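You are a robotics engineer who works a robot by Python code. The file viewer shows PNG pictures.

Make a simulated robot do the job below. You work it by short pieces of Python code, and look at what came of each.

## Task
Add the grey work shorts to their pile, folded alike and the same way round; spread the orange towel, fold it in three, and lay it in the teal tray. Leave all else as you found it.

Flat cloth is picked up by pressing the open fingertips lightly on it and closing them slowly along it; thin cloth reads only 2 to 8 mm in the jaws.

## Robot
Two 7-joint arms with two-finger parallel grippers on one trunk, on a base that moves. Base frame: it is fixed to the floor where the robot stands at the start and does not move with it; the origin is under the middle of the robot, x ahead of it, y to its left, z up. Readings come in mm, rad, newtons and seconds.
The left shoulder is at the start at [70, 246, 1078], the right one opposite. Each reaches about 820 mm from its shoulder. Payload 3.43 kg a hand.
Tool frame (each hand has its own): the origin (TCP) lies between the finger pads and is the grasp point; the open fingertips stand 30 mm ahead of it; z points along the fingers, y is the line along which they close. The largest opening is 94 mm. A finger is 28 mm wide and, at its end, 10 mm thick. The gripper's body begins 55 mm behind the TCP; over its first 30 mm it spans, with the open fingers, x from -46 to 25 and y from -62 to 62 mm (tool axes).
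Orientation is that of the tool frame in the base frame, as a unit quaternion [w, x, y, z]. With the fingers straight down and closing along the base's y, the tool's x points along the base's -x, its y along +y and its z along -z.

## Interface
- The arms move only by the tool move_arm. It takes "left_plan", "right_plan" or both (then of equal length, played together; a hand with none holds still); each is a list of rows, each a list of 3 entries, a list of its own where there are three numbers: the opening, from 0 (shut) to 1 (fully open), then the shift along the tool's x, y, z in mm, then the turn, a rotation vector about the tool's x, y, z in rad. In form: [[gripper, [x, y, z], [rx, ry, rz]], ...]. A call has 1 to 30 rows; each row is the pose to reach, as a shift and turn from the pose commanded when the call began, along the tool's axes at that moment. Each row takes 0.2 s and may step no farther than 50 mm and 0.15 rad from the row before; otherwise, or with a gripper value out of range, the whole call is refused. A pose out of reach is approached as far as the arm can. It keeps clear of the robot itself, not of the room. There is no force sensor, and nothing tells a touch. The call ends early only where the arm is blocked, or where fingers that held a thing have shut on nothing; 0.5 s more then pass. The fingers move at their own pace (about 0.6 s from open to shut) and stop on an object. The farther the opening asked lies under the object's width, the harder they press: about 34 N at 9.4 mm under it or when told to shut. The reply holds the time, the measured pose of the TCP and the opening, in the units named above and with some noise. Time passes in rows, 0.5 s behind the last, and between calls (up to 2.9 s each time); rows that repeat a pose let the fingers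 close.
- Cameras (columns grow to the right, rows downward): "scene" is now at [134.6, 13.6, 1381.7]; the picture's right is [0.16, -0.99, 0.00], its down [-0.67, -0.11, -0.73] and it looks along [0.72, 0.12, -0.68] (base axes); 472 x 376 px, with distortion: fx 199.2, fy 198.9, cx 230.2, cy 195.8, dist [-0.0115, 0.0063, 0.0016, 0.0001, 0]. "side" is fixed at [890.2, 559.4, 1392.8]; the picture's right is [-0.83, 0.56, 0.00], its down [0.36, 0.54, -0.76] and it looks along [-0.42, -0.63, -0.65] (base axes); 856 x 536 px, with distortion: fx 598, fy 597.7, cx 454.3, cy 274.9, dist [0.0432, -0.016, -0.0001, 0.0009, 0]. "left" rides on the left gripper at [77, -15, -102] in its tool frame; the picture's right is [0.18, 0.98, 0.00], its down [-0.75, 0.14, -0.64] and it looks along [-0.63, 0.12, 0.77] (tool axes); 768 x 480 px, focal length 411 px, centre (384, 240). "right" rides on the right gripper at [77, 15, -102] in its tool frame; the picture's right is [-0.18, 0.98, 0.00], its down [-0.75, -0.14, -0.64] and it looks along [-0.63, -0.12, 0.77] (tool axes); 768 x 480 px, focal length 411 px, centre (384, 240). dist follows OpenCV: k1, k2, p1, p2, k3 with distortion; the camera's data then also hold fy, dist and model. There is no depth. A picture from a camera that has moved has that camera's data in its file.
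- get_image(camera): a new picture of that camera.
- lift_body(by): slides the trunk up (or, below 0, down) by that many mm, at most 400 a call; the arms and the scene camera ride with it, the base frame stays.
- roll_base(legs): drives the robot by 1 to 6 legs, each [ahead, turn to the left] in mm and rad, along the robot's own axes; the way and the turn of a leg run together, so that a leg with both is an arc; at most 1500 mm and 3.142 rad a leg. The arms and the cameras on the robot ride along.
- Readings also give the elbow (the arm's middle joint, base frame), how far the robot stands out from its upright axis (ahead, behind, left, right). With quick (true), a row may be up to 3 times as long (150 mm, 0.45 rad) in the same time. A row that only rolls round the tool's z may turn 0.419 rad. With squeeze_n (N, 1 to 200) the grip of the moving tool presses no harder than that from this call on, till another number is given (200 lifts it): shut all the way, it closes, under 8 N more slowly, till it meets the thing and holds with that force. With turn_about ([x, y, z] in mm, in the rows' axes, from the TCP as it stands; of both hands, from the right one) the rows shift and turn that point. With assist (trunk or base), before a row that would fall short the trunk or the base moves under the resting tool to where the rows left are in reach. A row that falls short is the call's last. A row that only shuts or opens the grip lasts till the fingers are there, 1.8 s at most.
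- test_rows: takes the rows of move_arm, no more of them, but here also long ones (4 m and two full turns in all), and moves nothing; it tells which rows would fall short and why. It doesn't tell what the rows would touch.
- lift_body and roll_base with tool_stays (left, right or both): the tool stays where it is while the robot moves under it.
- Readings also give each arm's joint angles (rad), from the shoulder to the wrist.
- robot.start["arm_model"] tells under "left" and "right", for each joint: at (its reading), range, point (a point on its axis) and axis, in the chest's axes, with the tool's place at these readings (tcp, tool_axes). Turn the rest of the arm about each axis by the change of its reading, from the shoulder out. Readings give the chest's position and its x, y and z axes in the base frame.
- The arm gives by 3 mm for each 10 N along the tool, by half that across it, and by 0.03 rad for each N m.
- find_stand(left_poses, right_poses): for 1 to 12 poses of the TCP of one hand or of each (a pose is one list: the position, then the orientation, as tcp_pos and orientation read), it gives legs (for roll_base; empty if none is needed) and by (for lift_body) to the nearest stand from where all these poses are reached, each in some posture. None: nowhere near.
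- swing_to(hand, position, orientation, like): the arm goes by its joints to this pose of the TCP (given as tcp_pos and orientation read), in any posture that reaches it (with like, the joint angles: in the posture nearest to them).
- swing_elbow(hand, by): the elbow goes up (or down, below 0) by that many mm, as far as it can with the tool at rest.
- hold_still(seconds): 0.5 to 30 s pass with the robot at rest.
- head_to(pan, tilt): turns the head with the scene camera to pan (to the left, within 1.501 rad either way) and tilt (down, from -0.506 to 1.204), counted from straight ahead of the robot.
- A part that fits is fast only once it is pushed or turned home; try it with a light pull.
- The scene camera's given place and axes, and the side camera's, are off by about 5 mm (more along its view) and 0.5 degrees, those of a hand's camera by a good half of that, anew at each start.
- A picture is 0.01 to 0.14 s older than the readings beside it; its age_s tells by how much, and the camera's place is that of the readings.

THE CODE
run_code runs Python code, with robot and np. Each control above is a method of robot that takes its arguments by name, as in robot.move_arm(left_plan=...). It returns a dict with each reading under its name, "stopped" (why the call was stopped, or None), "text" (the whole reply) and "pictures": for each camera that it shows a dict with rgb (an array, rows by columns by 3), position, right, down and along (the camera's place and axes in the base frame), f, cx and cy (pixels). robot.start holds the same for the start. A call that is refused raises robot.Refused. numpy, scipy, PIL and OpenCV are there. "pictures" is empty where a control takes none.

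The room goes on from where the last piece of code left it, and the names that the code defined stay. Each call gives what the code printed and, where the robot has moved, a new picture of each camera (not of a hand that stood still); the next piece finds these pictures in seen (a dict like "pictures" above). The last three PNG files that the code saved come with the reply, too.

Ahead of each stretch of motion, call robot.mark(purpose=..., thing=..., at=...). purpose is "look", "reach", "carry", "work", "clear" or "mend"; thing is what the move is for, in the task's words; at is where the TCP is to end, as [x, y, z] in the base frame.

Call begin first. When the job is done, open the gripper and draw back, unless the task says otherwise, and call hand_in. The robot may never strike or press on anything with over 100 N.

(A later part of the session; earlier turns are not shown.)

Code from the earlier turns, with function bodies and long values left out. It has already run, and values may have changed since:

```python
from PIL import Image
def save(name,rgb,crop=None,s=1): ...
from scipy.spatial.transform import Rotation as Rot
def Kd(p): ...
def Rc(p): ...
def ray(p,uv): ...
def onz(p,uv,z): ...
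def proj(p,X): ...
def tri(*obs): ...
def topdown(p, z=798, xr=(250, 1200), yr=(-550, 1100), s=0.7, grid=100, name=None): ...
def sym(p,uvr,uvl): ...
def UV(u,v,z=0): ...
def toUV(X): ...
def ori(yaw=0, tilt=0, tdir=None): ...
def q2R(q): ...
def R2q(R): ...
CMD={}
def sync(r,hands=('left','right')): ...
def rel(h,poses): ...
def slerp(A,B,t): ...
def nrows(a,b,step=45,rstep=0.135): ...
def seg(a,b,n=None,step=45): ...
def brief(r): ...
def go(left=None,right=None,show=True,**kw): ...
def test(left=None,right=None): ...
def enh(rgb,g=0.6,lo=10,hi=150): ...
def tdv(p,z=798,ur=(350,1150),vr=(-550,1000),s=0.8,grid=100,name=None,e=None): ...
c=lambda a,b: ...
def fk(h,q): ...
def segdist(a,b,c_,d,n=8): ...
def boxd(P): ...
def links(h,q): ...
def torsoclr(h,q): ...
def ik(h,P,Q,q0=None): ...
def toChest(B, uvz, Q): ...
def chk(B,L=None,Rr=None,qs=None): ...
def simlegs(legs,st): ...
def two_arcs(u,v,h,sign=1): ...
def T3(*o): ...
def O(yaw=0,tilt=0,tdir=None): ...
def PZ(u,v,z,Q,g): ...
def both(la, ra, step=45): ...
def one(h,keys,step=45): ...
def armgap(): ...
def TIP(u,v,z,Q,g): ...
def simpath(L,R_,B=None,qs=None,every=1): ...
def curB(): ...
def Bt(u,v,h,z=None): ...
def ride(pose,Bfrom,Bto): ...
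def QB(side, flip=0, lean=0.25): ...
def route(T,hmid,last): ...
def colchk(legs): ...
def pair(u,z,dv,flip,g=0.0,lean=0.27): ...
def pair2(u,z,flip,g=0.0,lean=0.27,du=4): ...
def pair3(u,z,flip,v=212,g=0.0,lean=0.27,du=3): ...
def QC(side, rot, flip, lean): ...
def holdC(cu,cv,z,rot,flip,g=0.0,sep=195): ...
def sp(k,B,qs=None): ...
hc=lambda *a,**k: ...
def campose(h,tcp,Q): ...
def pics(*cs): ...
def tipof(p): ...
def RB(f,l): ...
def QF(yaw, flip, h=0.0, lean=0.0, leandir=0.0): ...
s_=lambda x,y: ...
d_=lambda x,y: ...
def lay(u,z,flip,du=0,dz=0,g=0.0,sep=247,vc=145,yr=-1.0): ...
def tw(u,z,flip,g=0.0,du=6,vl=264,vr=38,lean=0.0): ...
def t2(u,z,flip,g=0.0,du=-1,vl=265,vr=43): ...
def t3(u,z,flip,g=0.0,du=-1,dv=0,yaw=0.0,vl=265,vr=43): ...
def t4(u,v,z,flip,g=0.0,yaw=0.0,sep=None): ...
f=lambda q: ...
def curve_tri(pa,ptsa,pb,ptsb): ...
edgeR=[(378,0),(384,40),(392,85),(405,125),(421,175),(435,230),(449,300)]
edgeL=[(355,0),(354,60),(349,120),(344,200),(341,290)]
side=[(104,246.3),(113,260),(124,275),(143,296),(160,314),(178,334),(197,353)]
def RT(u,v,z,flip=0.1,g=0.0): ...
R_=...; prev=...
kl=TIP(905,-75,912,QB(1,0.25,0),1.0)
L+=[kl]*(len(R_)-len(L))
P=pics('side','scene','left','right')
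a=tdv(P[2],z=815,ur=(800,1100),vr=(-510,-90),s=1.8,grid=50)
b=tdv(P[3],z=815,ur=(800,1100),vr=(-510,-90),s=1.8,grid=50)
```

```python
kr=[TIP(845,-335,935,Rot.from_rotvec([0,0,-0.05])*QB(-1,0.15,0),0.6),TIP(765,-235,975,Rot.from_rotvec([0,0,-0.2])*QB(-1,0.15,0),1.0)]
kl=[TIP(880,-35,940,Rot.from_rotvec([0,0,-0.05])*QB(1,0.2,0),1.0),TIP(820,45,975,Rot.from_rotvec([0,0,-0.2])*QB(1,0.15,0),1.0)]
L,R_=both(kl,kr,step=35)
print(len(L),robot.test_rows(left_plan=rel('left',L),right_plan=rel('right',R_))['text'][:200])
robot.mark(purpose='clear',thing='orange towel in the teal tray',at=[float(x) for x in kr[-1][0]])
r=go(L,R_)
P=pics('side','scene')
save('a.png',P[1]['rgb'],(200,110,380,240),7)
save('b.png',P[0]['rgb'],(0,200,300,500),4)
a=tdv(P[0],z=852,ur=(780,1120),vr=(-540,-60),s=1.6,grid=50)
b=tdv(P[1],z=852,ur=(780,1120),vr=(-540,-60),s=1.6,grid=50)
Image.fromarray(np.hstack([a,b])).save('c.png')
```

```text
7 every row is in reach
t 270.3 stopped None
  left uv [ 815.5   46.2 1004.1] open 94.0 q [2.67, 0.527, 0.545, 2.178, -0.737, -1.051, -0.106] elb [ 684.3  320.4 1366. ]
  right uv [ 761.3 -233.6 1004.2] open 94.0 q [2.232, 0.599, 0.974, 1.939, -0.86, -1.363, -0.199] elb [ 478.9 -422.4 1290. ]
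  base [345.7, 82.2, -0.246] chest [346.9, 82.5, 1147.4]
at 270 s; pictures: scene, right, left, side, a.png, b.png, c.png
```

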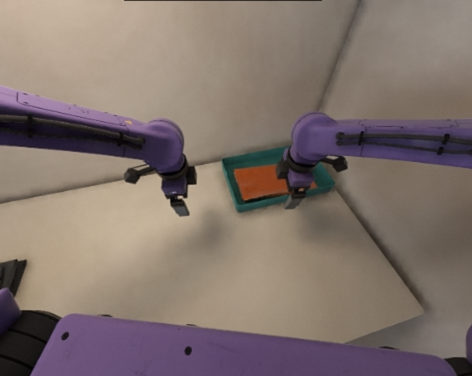

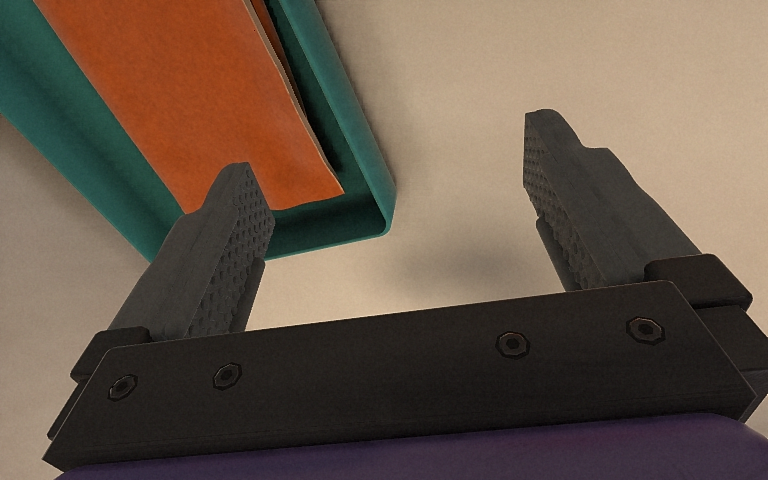

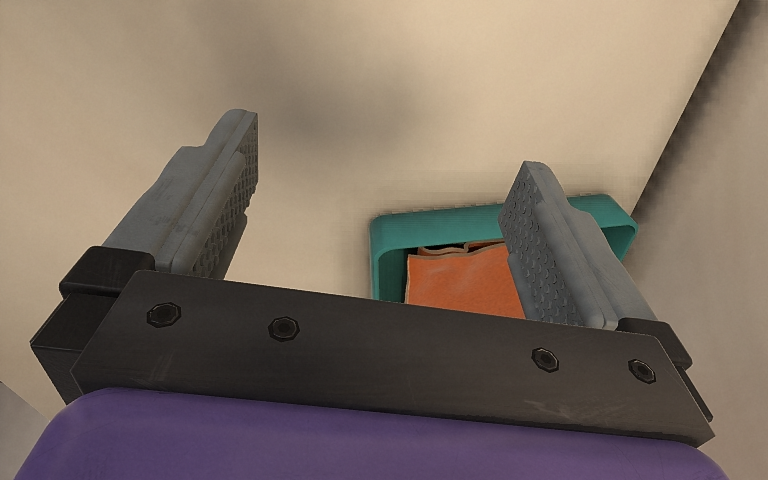

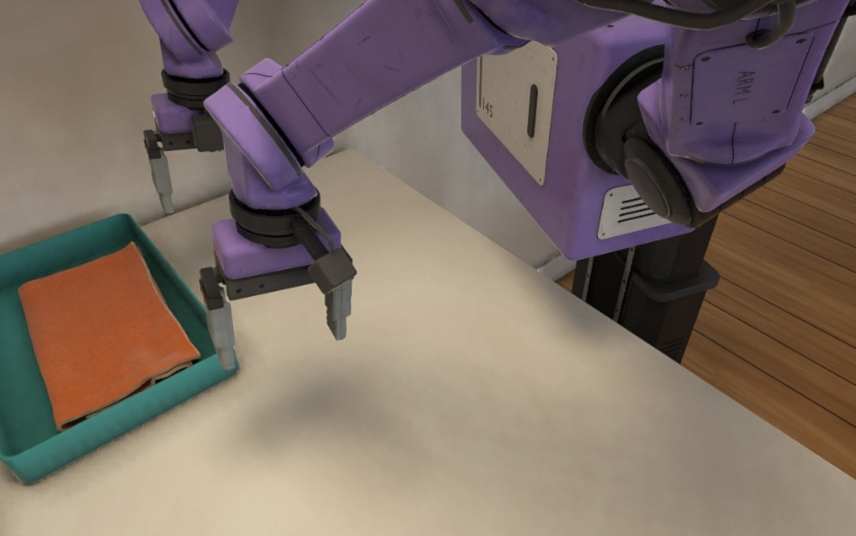

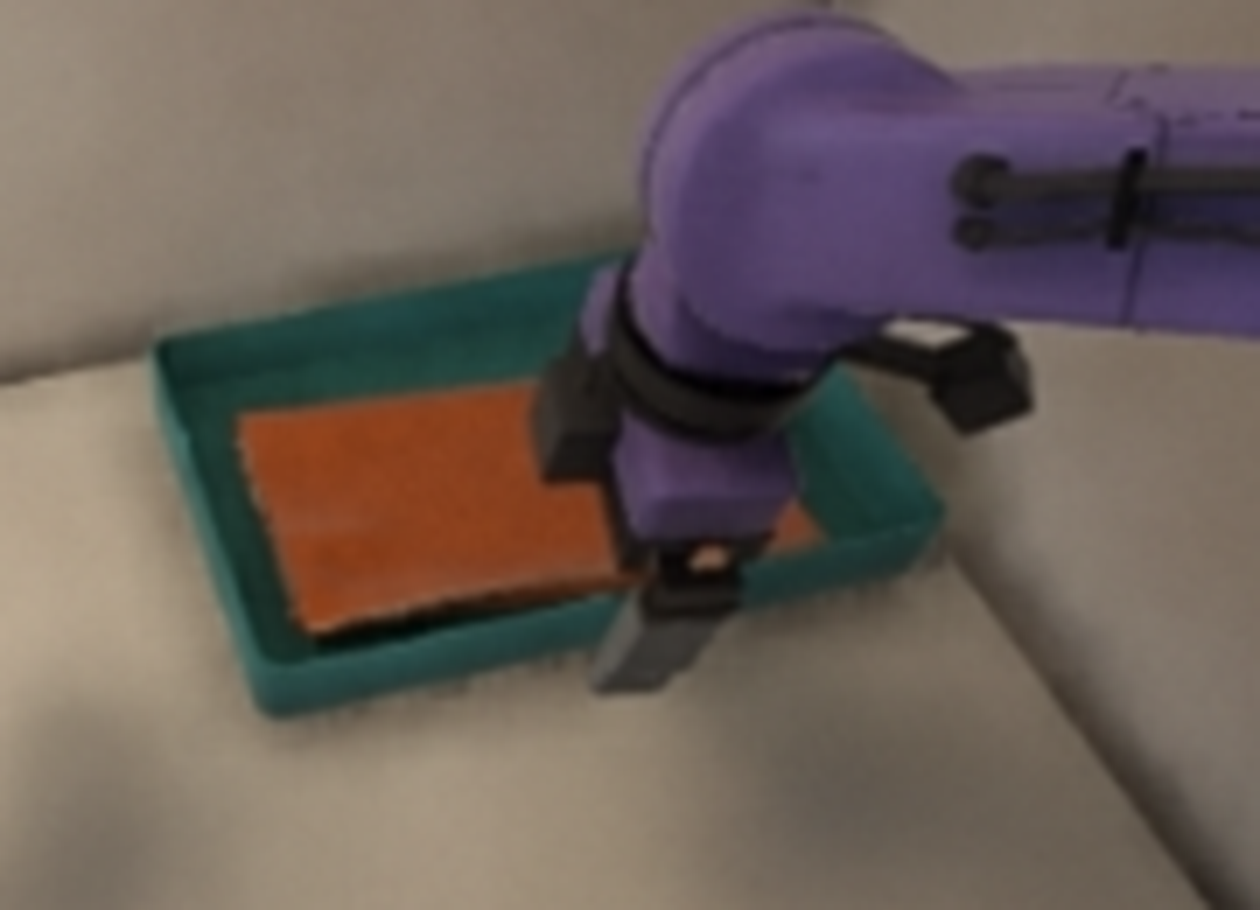

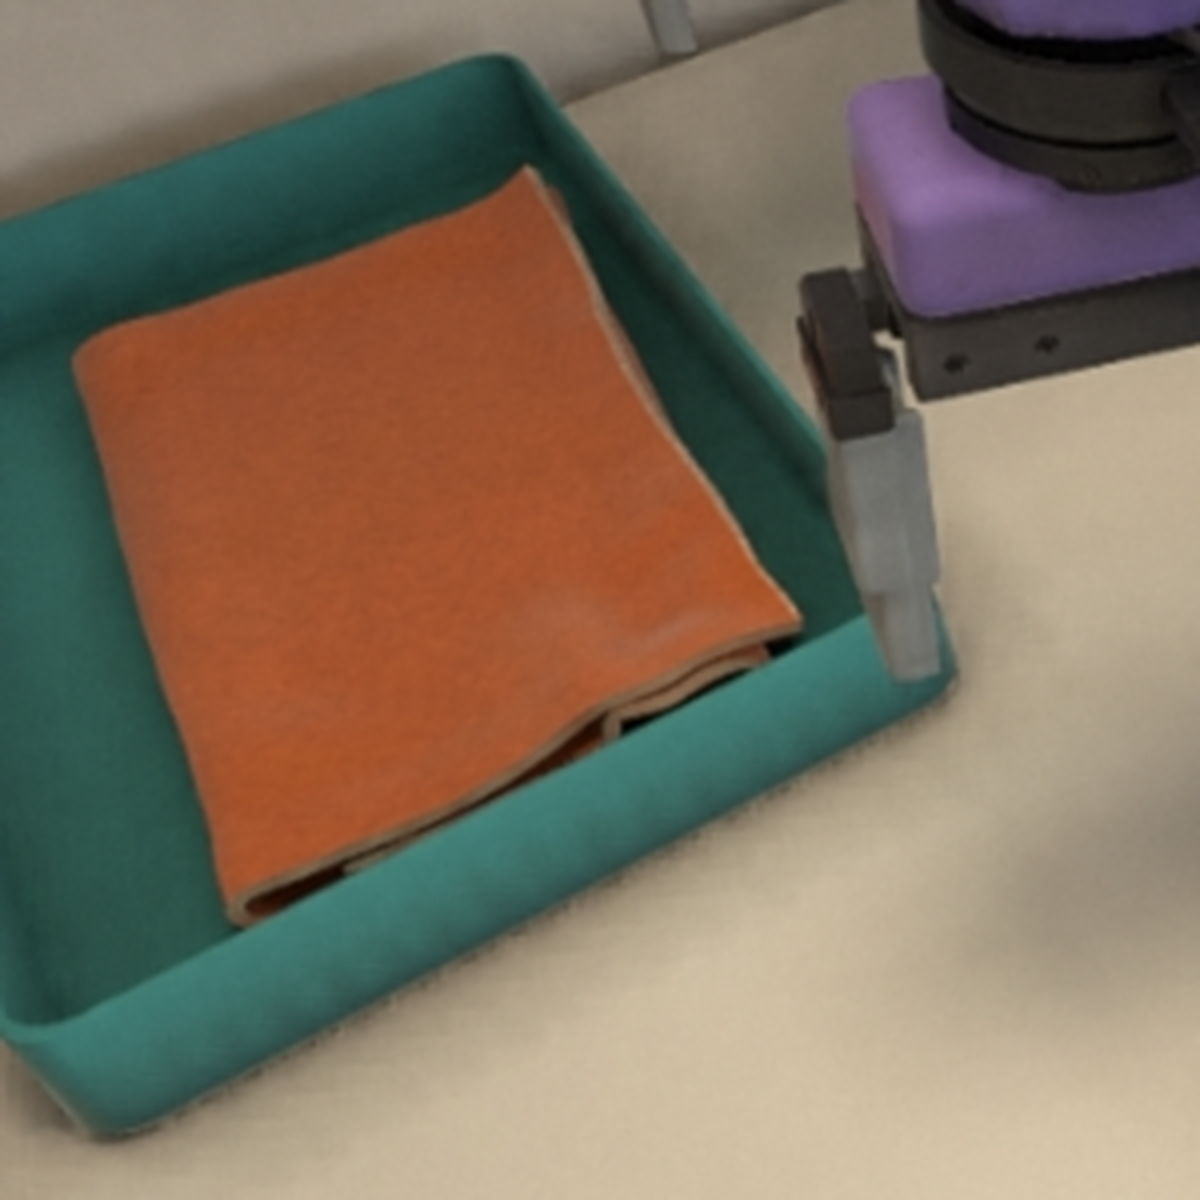

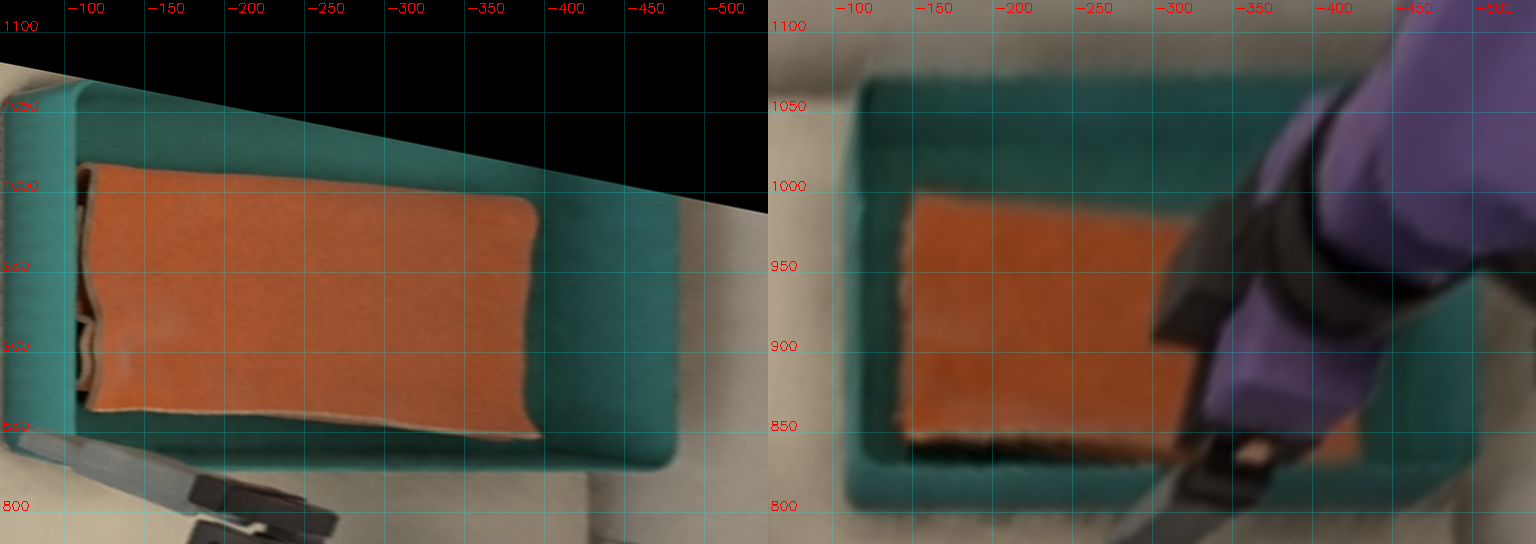

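Request:
hand_in()

```text
Handed in.
```

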